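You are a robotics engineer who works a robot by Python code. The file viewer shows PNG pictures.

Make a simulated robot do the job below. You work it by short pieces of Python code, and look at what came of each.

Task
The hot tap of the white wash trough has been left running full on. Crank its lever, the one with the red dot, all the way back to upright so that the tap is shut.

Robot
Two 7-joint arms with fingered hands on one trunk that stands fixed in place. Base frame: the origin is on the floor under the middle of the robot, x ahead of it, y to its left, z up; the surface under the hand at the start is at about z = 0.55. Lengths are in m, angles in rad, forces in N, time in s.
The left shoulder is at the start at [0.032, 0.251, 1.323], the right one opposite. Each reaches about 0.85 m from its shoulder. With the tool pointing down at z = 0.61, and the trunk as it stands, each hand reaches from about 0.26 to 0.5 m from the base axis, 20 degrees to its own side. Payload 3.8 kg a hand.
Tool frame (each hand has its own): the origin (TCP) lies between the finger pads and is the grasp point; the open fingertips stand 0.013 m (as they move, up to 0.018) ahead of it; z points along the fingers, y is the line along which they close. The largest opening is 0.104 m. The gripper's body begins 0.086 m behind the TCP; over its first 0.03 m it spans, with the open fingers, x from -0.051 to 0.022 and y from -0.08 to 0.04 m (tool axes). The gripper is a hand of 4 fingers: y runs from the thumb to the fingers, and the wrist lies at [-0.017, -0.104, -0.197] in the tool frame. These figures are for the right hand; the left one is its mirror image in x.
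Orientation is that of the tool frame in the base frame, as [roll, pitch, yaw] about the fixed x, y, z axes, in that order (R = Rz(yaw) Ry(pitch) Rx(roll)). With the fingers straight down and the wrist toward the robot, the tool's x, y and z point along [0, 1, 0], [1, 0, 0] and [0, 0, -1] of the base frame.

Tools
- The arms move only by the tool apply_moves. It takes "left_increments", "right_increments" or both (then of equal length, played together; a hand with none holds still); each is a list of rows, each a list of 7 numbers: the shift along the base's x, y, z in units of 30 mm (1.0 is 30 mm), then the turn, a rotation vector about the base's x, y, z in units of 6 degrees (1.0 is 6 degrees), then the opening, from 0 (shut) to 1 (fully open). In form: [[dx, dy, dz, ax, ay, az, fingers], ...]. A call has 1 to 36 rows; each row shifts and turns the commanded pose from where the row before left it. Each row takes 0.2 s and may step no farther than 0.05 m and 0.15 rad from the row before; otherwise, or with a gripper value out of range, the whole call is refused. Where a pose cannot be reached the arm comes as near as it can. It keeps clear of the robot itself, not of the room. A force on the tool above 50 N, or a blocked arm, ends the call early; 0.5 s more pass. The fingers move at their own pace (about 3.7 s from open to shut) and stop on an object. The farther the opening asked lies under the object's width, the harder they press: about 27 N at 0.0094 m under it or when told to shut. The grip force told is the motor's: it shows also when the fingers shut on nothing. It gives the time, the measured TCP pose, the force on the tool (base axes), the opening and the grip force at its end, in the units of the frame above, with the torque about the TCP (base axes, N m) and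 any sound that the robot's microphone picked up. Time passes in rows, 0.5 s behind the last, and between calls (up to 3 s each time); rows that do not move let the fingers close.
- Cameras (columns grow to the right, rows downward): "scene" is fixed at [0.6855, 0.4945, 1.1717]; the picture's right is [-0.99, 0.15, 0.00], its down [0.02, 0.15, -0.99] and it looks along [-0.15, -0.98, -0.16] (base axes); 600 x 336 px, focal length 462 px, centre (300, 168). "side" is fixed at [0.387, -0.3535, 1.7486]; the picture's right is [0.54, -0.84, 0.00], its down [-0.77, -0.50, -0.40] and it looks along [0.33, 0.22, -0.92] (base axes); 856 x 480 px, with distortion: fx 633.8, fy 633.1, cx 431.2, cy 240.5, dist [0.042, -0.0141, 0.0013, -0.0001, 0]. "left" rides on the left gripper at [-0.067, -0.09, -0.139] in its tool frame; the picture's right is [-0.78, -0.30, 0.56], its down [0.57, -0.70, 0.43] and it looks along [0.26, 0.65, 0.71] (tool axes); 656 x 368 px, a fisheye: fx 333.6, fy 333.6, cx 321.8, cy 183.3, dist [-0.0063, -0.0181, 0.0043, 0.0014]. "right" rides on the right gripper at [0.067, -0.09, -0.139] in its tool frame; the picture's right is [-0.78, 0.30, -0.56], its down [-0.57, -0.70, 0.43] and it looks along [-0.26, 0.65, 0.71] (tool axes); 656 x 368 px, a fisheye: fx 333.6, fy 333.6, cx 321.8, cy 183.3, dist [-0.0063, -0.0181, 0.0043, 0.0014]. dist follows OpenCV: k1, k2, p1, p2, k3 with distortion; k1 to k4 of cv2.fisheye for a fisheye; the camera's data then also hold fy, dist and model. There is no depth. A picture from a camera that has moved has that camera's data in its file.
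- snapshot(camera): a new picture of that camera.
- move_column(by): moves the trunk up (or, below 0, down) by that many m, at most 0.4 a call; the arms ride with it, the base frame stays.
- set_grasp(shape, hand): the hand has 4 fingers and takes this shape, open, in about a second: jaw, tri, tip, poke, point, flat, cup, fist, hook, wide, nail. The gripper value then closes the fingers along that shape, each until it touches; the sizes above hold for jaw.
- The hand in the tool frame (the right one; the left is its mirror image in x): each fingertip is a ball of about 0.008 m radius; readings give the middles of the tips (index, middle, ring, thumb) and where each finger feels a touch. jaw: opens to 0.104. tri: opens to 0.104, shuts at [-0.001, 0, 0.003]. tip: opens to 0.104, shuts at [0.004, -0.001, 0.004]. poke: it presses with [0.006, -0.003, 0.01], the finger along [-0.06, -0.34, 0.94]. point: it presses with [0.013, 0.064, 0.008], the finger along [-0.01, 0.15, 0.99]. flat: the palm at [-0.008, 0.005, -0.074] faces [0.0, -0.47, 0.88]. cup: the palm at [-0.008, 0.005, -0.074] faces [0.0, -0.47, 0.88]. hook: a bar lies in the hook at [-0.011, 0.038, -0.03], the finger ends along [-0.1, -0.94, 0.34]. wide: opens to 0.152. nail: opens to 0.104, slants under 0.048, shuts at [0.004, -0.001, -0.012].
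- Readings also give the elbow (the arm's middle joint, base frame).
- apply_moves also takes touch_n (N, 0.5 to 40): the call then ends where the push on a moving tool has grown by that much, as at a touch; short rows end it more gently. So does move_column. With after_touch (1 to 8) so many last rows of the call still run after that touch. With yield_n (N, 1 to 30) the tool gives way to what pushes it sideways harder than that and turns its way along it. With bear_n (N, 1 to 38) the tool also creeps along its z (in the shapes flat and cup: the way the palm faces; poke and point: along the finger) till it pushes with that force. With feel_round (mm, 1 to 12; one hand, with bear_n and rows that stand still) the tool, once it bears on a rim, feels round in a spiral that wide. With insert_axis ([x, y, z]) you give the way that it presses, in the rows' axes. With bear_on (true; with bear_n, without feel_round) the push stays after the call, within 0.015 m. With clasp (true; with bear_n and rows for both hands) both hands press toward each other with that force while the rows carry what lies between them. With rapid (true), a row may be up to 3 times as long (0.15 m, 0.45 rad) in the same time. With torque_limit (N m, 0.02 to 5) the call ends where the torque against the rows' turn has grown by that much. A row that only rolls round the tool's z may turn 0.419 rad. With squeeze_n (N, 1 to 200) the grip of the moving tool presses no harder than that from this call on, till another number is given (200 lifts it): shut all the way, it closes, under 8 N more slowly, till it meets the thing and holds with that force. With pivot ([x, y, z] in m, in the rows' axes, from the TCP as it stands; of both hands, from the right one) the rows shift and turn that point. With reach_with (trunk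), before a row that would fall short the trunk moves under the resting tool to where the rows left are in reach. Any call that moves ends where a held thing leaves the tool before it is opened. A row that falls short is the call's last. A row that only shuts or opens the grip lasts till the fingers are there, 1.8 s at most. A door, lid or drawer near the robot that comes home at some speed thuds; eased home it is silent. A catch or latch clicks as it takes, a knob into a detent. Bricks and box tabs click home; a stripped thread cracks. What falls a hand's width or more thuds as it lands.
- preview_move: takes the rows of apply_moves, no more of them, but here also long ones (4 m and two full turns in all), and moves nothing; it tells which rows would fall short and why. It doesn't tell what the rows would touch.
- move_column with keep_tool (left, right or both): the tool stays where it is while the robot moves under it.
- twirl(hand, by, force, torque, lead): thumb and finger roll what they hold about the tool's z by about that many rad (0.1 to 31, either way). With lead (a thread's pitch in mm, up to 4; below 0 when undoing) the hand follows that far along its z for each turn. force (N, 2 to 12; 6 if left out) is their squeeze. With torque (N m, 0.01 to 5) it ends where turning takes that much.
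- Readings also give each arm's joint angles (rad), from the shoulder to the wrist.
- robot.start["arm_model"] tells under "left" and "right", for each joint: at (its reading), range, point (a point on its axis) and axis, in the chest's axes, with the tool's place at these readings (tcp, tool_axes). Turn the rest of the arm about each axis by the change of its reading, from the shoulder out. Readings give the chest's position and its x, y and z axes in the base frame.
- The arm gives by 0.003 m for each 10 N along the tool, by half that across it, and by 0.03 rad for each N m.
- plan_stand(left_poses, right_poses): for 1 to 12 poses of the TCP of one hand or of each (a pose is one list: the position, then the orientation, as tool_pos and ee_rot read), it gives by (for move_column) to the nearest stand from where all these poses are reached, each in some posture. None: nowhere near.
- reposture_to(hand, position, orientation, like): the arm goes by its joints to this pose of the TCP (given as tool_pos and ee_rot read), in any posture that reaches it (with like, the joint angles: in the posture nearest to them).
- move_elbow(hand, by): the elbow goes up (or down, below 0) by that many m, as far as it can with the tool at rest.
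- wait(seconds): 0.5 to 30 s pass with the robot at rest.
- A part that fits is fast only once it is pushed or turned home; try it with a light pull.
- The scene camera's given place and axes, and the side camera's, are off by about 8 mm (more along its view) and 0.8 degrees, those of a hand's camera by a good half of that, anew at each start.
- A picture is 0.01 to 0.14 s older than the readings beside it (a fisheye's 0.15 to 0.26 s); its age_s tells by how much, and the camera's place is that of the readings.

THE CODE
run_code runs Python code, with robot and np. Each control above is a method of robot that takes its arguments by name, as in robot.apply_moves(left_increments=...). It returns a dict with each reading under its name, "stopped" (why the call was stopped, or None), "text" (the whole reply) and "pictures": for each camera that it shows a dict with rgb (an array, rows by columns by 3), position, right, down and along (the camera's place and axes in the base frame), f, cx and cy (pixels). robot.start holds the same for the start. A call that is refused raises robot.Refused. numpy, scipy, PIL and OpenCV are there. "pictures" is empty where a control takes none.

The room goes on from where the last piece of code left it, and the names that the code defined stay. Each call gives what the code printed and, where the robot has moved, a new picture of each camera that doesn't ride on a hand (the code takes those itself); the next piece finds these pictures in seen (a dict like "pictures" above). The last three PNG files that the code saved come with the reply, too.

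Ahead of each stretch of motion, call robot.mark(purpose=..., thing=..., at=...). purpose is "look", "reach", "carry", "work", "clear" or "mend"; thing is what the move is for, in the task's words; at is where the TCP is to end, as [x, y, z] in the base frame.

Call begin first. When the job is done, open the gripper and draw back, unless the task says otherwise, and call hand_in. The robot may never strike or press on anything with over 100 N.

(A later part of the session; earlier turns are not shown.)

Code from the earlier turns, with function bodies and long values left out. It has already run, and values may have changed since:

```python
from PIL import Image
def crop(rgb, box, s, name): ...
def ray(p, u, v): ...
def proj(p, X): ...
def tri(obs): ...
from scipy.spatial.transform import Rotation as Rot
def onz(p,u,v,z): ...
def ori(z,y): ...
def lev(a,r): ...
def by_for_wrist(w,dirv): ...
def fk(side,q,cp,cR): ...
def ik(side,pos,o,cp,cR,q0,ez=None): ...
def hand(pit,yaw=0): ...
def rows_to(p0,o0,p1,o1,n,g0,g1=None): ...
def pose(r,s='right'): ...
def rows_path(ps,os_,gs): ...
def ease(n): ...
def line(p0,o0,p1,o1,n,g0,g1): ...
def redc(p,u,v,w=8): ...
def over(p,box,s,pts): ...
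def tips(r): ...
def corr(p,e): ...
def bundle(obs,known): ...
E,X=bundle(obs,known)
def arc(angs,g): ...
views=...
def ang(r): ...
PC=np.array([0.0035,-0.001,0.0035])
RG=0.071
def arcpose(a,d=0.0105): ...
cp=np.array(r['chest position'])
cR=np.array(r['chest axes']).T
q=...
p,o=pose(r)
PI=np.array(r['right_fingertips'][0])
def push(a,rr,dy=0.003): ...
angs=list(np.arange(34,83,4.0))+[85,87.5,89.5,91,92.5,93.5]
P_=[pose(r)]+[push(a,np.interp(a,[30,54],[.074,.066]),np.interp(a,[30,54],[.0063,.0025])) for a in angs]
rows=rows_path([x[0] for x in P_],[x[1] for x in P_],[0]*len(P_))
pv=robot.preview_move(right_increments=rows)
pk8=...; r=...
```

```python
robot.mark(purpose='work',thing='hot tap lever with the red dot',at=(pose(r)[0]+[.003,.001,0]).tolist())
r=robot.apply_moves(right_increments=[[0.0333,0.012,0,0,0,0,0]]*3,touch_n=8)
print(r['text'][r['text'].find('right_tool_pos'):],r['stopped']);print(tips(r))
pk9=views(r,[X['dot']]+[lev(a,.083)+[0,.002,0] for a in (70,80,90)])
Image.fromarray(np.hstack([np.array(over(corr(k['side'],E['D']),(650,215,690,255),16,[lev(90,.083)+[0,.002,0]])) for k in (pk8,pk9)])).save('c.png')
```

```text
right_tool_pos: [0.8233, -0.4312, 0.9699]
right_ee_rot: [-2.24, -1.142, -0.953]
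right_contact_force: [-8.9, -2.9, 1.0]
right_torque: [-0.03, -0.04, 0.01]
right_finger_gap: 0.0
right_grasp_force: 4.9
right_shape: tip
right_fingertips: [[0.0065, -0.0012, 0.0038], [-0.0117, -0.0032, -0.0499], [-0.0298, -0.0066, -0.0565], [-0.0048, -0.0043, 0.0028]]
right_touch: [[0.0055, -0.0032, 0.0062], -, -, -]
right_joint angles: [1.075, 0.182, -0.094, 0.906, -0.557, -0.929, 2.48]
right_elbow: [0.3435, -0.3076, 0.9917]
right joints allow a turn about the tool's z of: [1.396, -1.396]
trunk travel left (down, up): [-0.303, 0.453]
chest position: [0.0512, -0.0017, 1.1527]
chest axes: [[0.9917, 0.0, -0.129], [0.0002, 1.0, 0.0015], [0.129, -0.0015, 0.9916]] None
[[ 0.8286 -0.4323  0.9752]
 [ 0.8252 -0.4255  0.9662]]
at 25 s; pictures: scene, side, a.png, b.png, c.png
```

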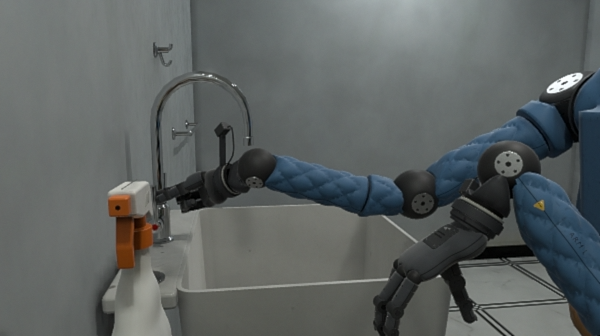

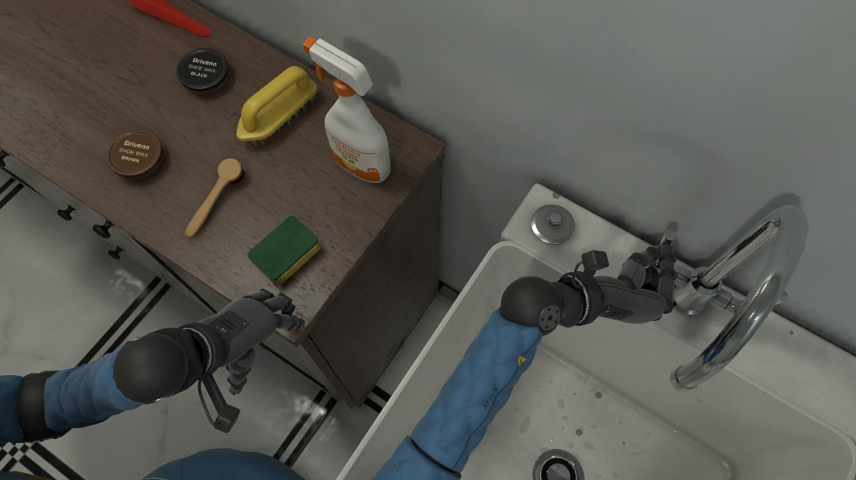

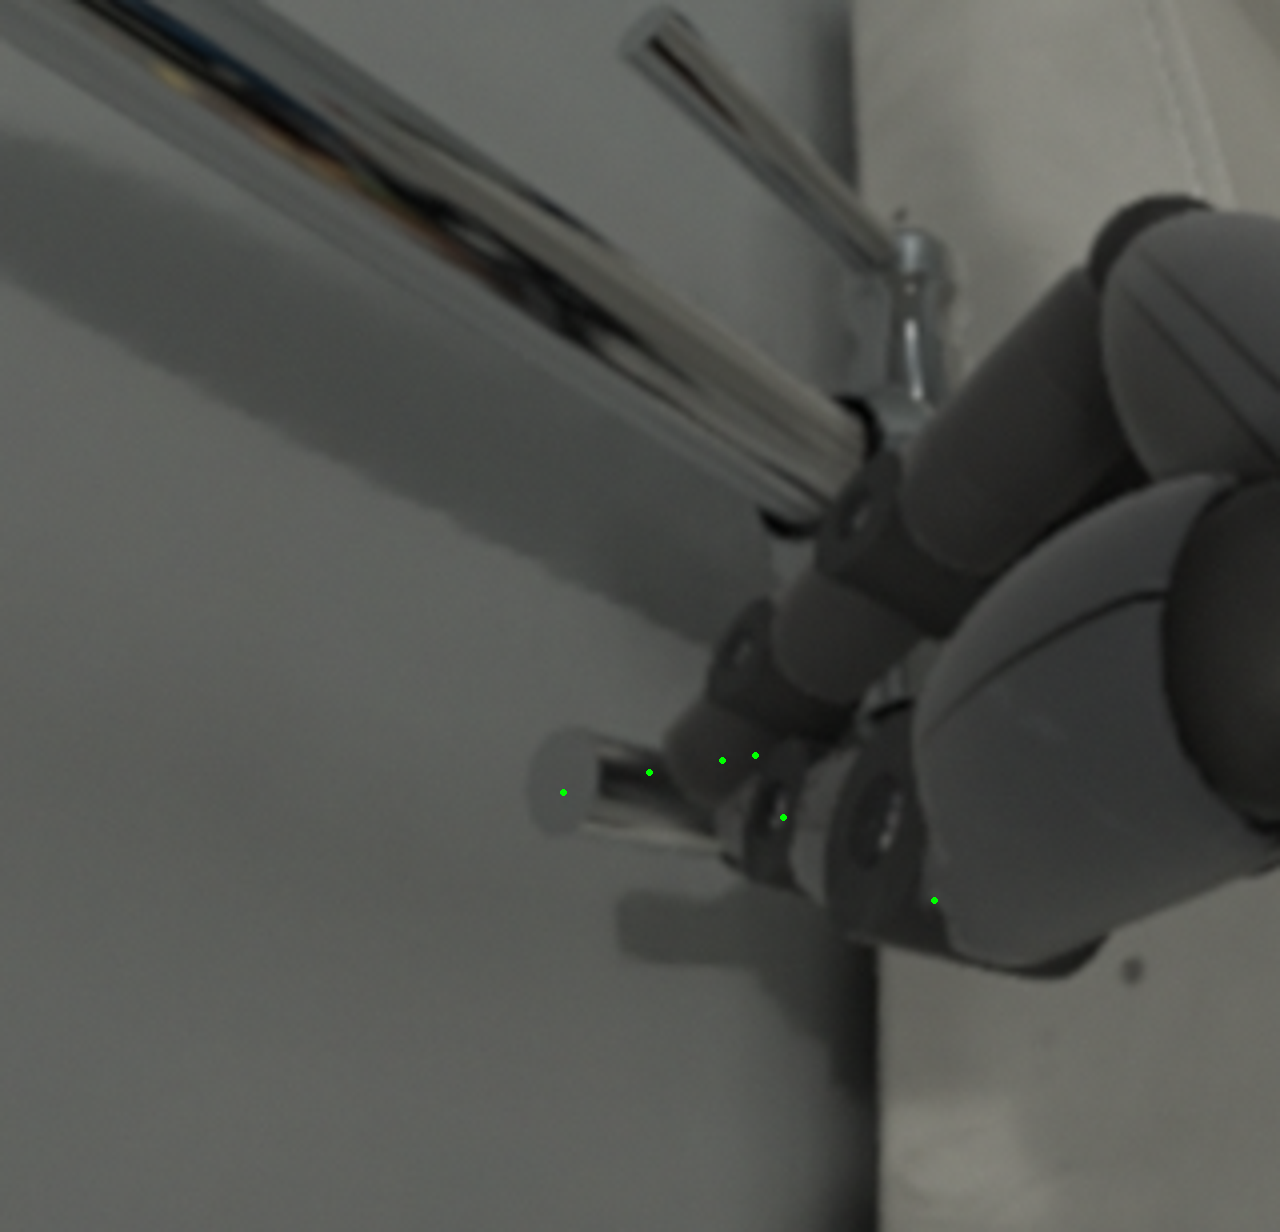

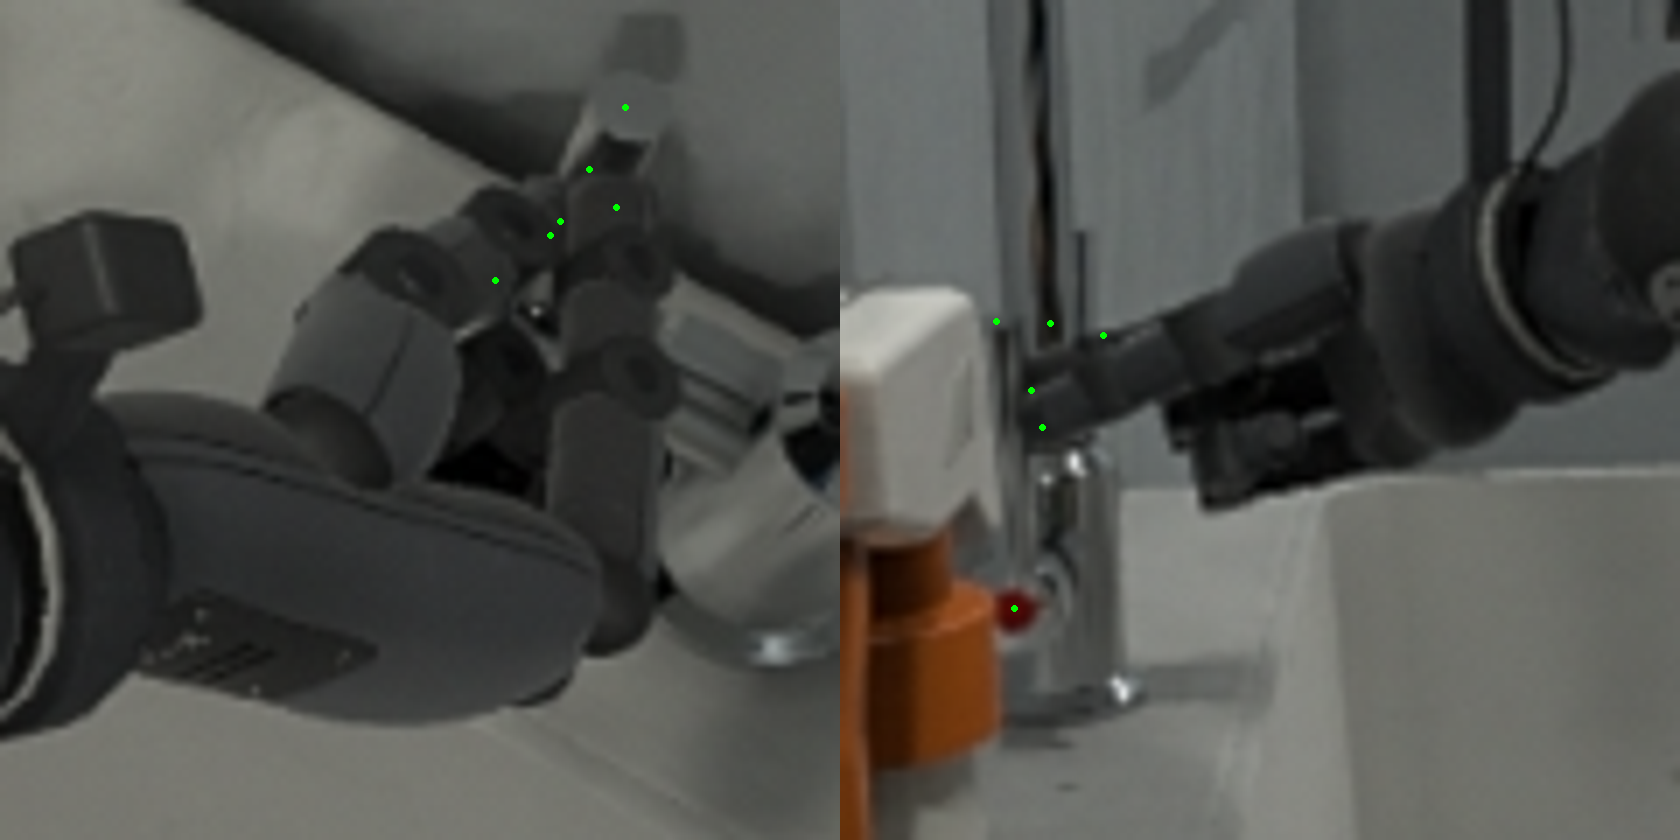

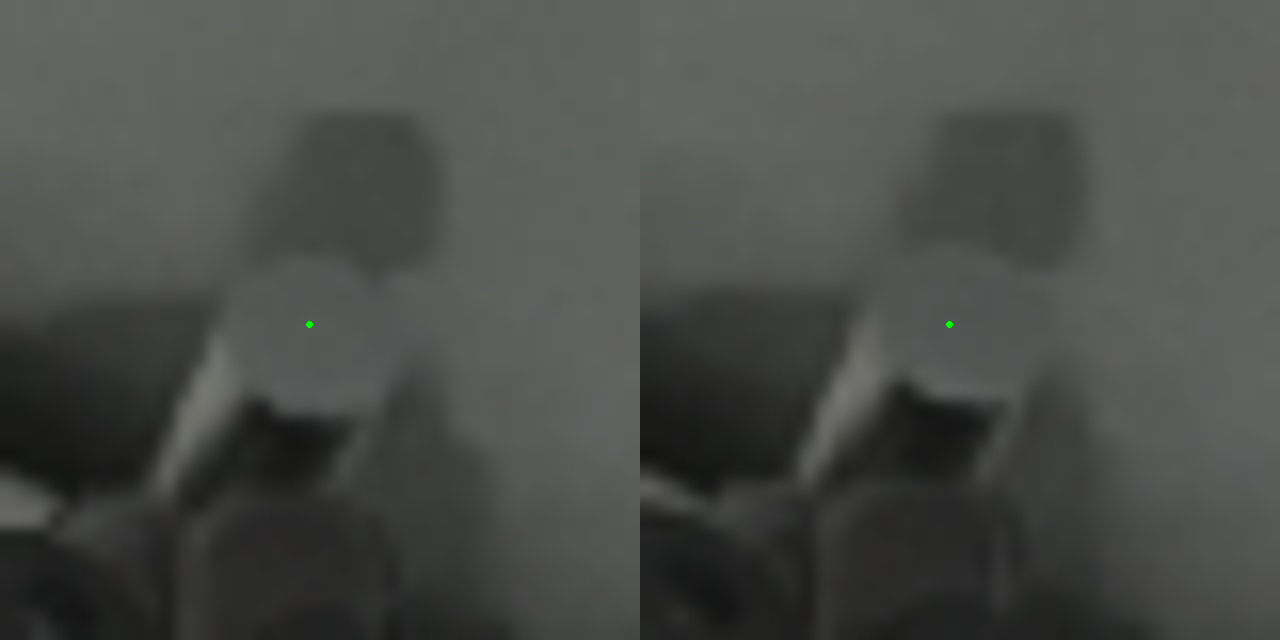

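```python
p,o=pose(r);end=np.array([0.705,-0.385,1.10])
cp=np.array(r['chest position']);cR=np.array(r['chest axes']).T;q=np.array(r['right_joint angles']);ez=[]
for t in np.linspace(0,1,6):
    q,e,pts=ik('right',p+(end-p)*t,o,cp,cR,q);ez.append(pts[3][2])
print(ez)
ts=ease(12);c=p+[-0.05,0.005,0.02]
ps=[(1-t)**2*p+2*t*(1-t)*c+t*t*end for t in ts]
gs=[0,0,0,0.1,0.2,0.3,0.4,0.5,0.6,0.7,0.8,0.9,1]
rows=rows_path(ps,[o]*13,gs)
pv=robot.preview_move(right_increments=rows);print(pv['text'])
if min(ez)>0.94 and 'every row is in reach' in pv['text']:
    robot.mark(purpose='clear',thing='hot tap lever with the red dot',at=end.tolist())
    r=robot.apply_moves(right_increments=rows+[[0,0,0,0,0,0,1]]);print(r['text'])
    pk10=views(r,[X['dot'],X['cold'],lev(90,.083)+[0,.002,0]])
    Image.fromarray(np.hstack([np.array(over(corr(k['side'],E['D']),(650,215,690,255),16,[lev(90,.083)+[0,.002,0]])) for k in (pk9,pk10)])).save('c.png')
```

```text
[np.float64(0.991685721159327), np.float64(0.9716167208597504), np.float64(0.9598839602991616), np.float64(0.9532764348527171), np.float64(0.9505951790600979), np.float64(0.951374541505029)]
every row is in reach
right fingertips at the last pose, as now bent (base frame): [[0.713, -0.382, 1.107], [0.658, -0.374, 1.105], [0.647, -0.364, 1.091], [0.71, -0.374, 1.098]]
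t: 28.1
left_tool_pos: [0.4379, -0.0394, 0.8766]
left_ee_rot: [-3.068, 0.0, 1.572]
left_contact_force: [0.5, -0.8, -0.8]
left_torque: [-0.02, -0.01, 0.0]
left_finger_gap: 0.1033
left_grasp_force: 0.1
left_shape: jaw
left_fingertips: [[-0.0117, 0.0592, 0.0031], [0.0111, 0.0601, 0.0043], [0.0351, 0.0603, 0.0005], [-0.0003, -0.0605, 0.0008]]
left_joint angles: [0.567, -0.22, -0.798, 1.962, -0.278, -2.009, 0.672]
left_elbow: [0.2193, 0.1615, 0.8782]
right_tool_pos: [0.7066, -0.3795, 1.1011]
right_ee_rot: [-2.241, -1.142, -0.947]
right_contact_force: [0.8, -0.3, 0.1]
right_torque: [0.01, -0.01, 0.01]
right_finger_gap: 0.0917
right_grasp_force: 0.2
right_shape: tip
right_fingertips: [[0.0118, 0.0519, 0.0053], [-0.0109, -0.0026, -0.0458], [-0.0299, -0.0072, -0.0546], [-0.0002, -0.0542, 0.0028]]
right_joint angles: [0.942, 0.209, -0.127, 1.709, -0.426, -1.546, 2.197]
right_elbow: [0.3174, -0.3134, 0.9555]
right joints allow a turn about the tool's z of: [3.316, -6.283]
trunk travel left (down, up): [-0.303, 0.453]
chest position: [0.0513, -0.0013, 1.1535]
chest axes: [[0.9916, 0.0001, -0.1296], [0.0, 1.0, 0.001], [0.1296, -0.0009, 0.9916]]
at 28 s; pictures: scene, side, a.png, b.png, c.png
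```

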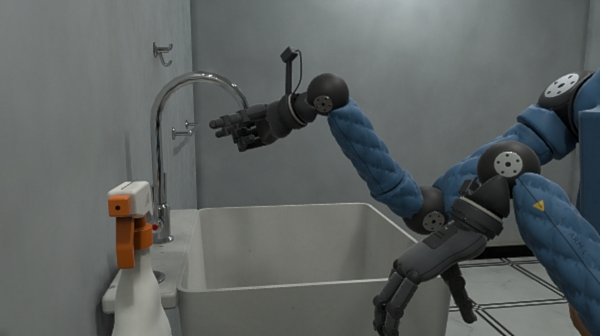

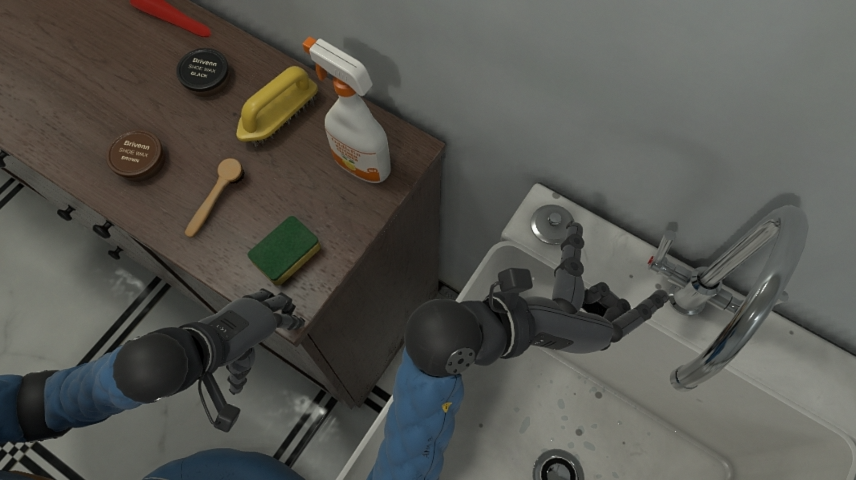

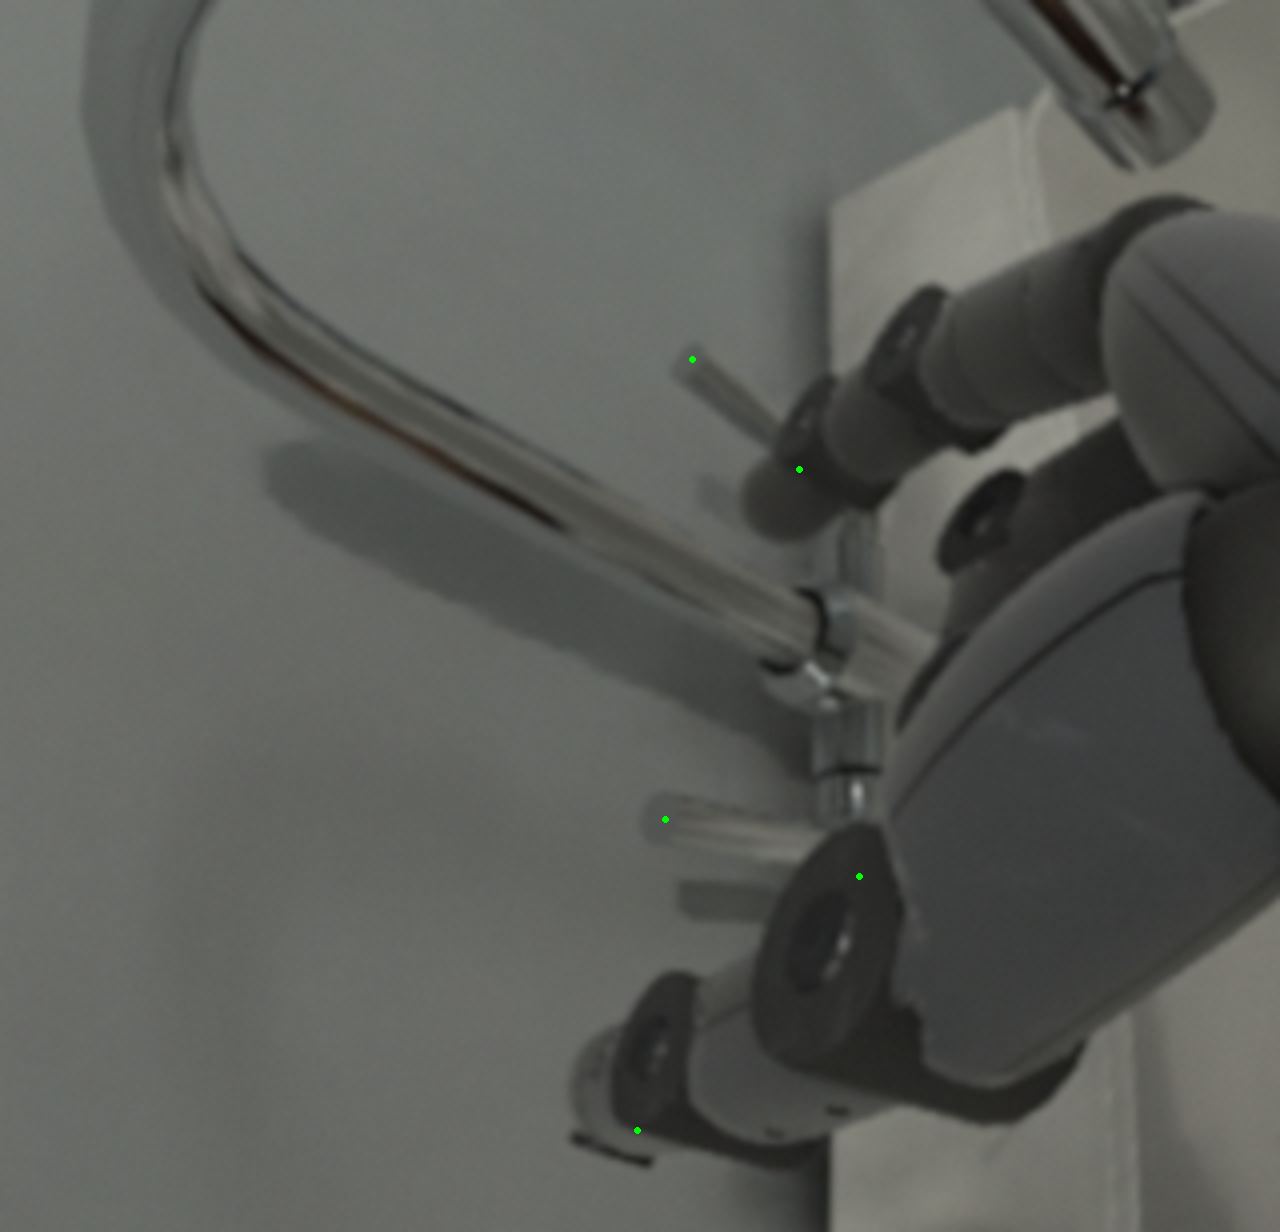

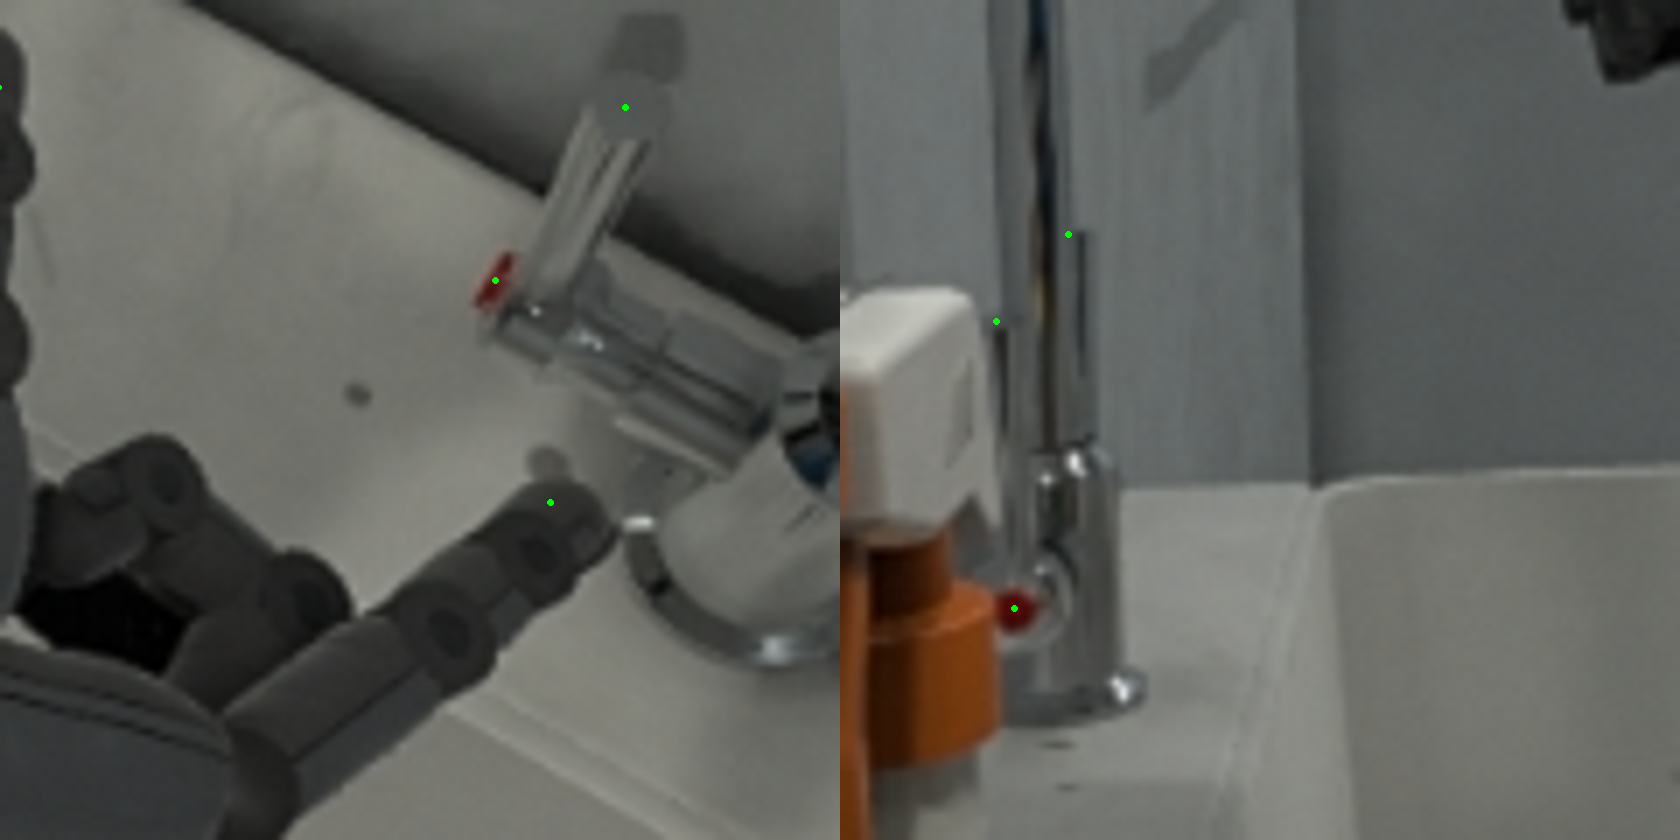

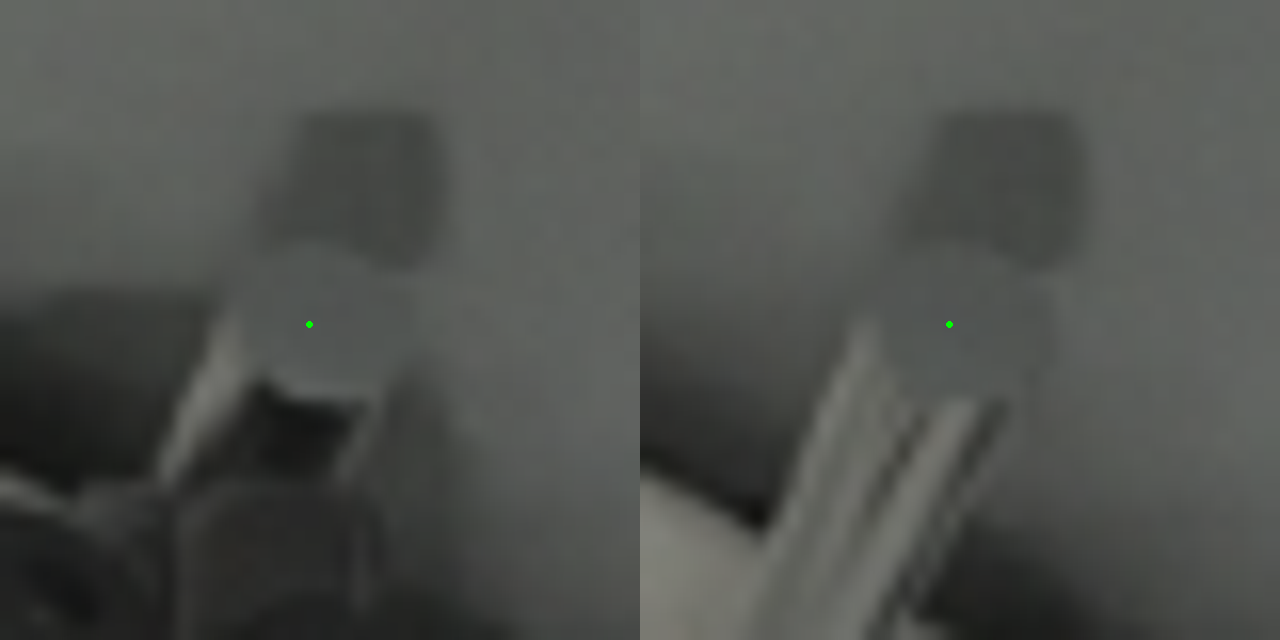

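Request:
hand_in()

```text
Handed in.
```

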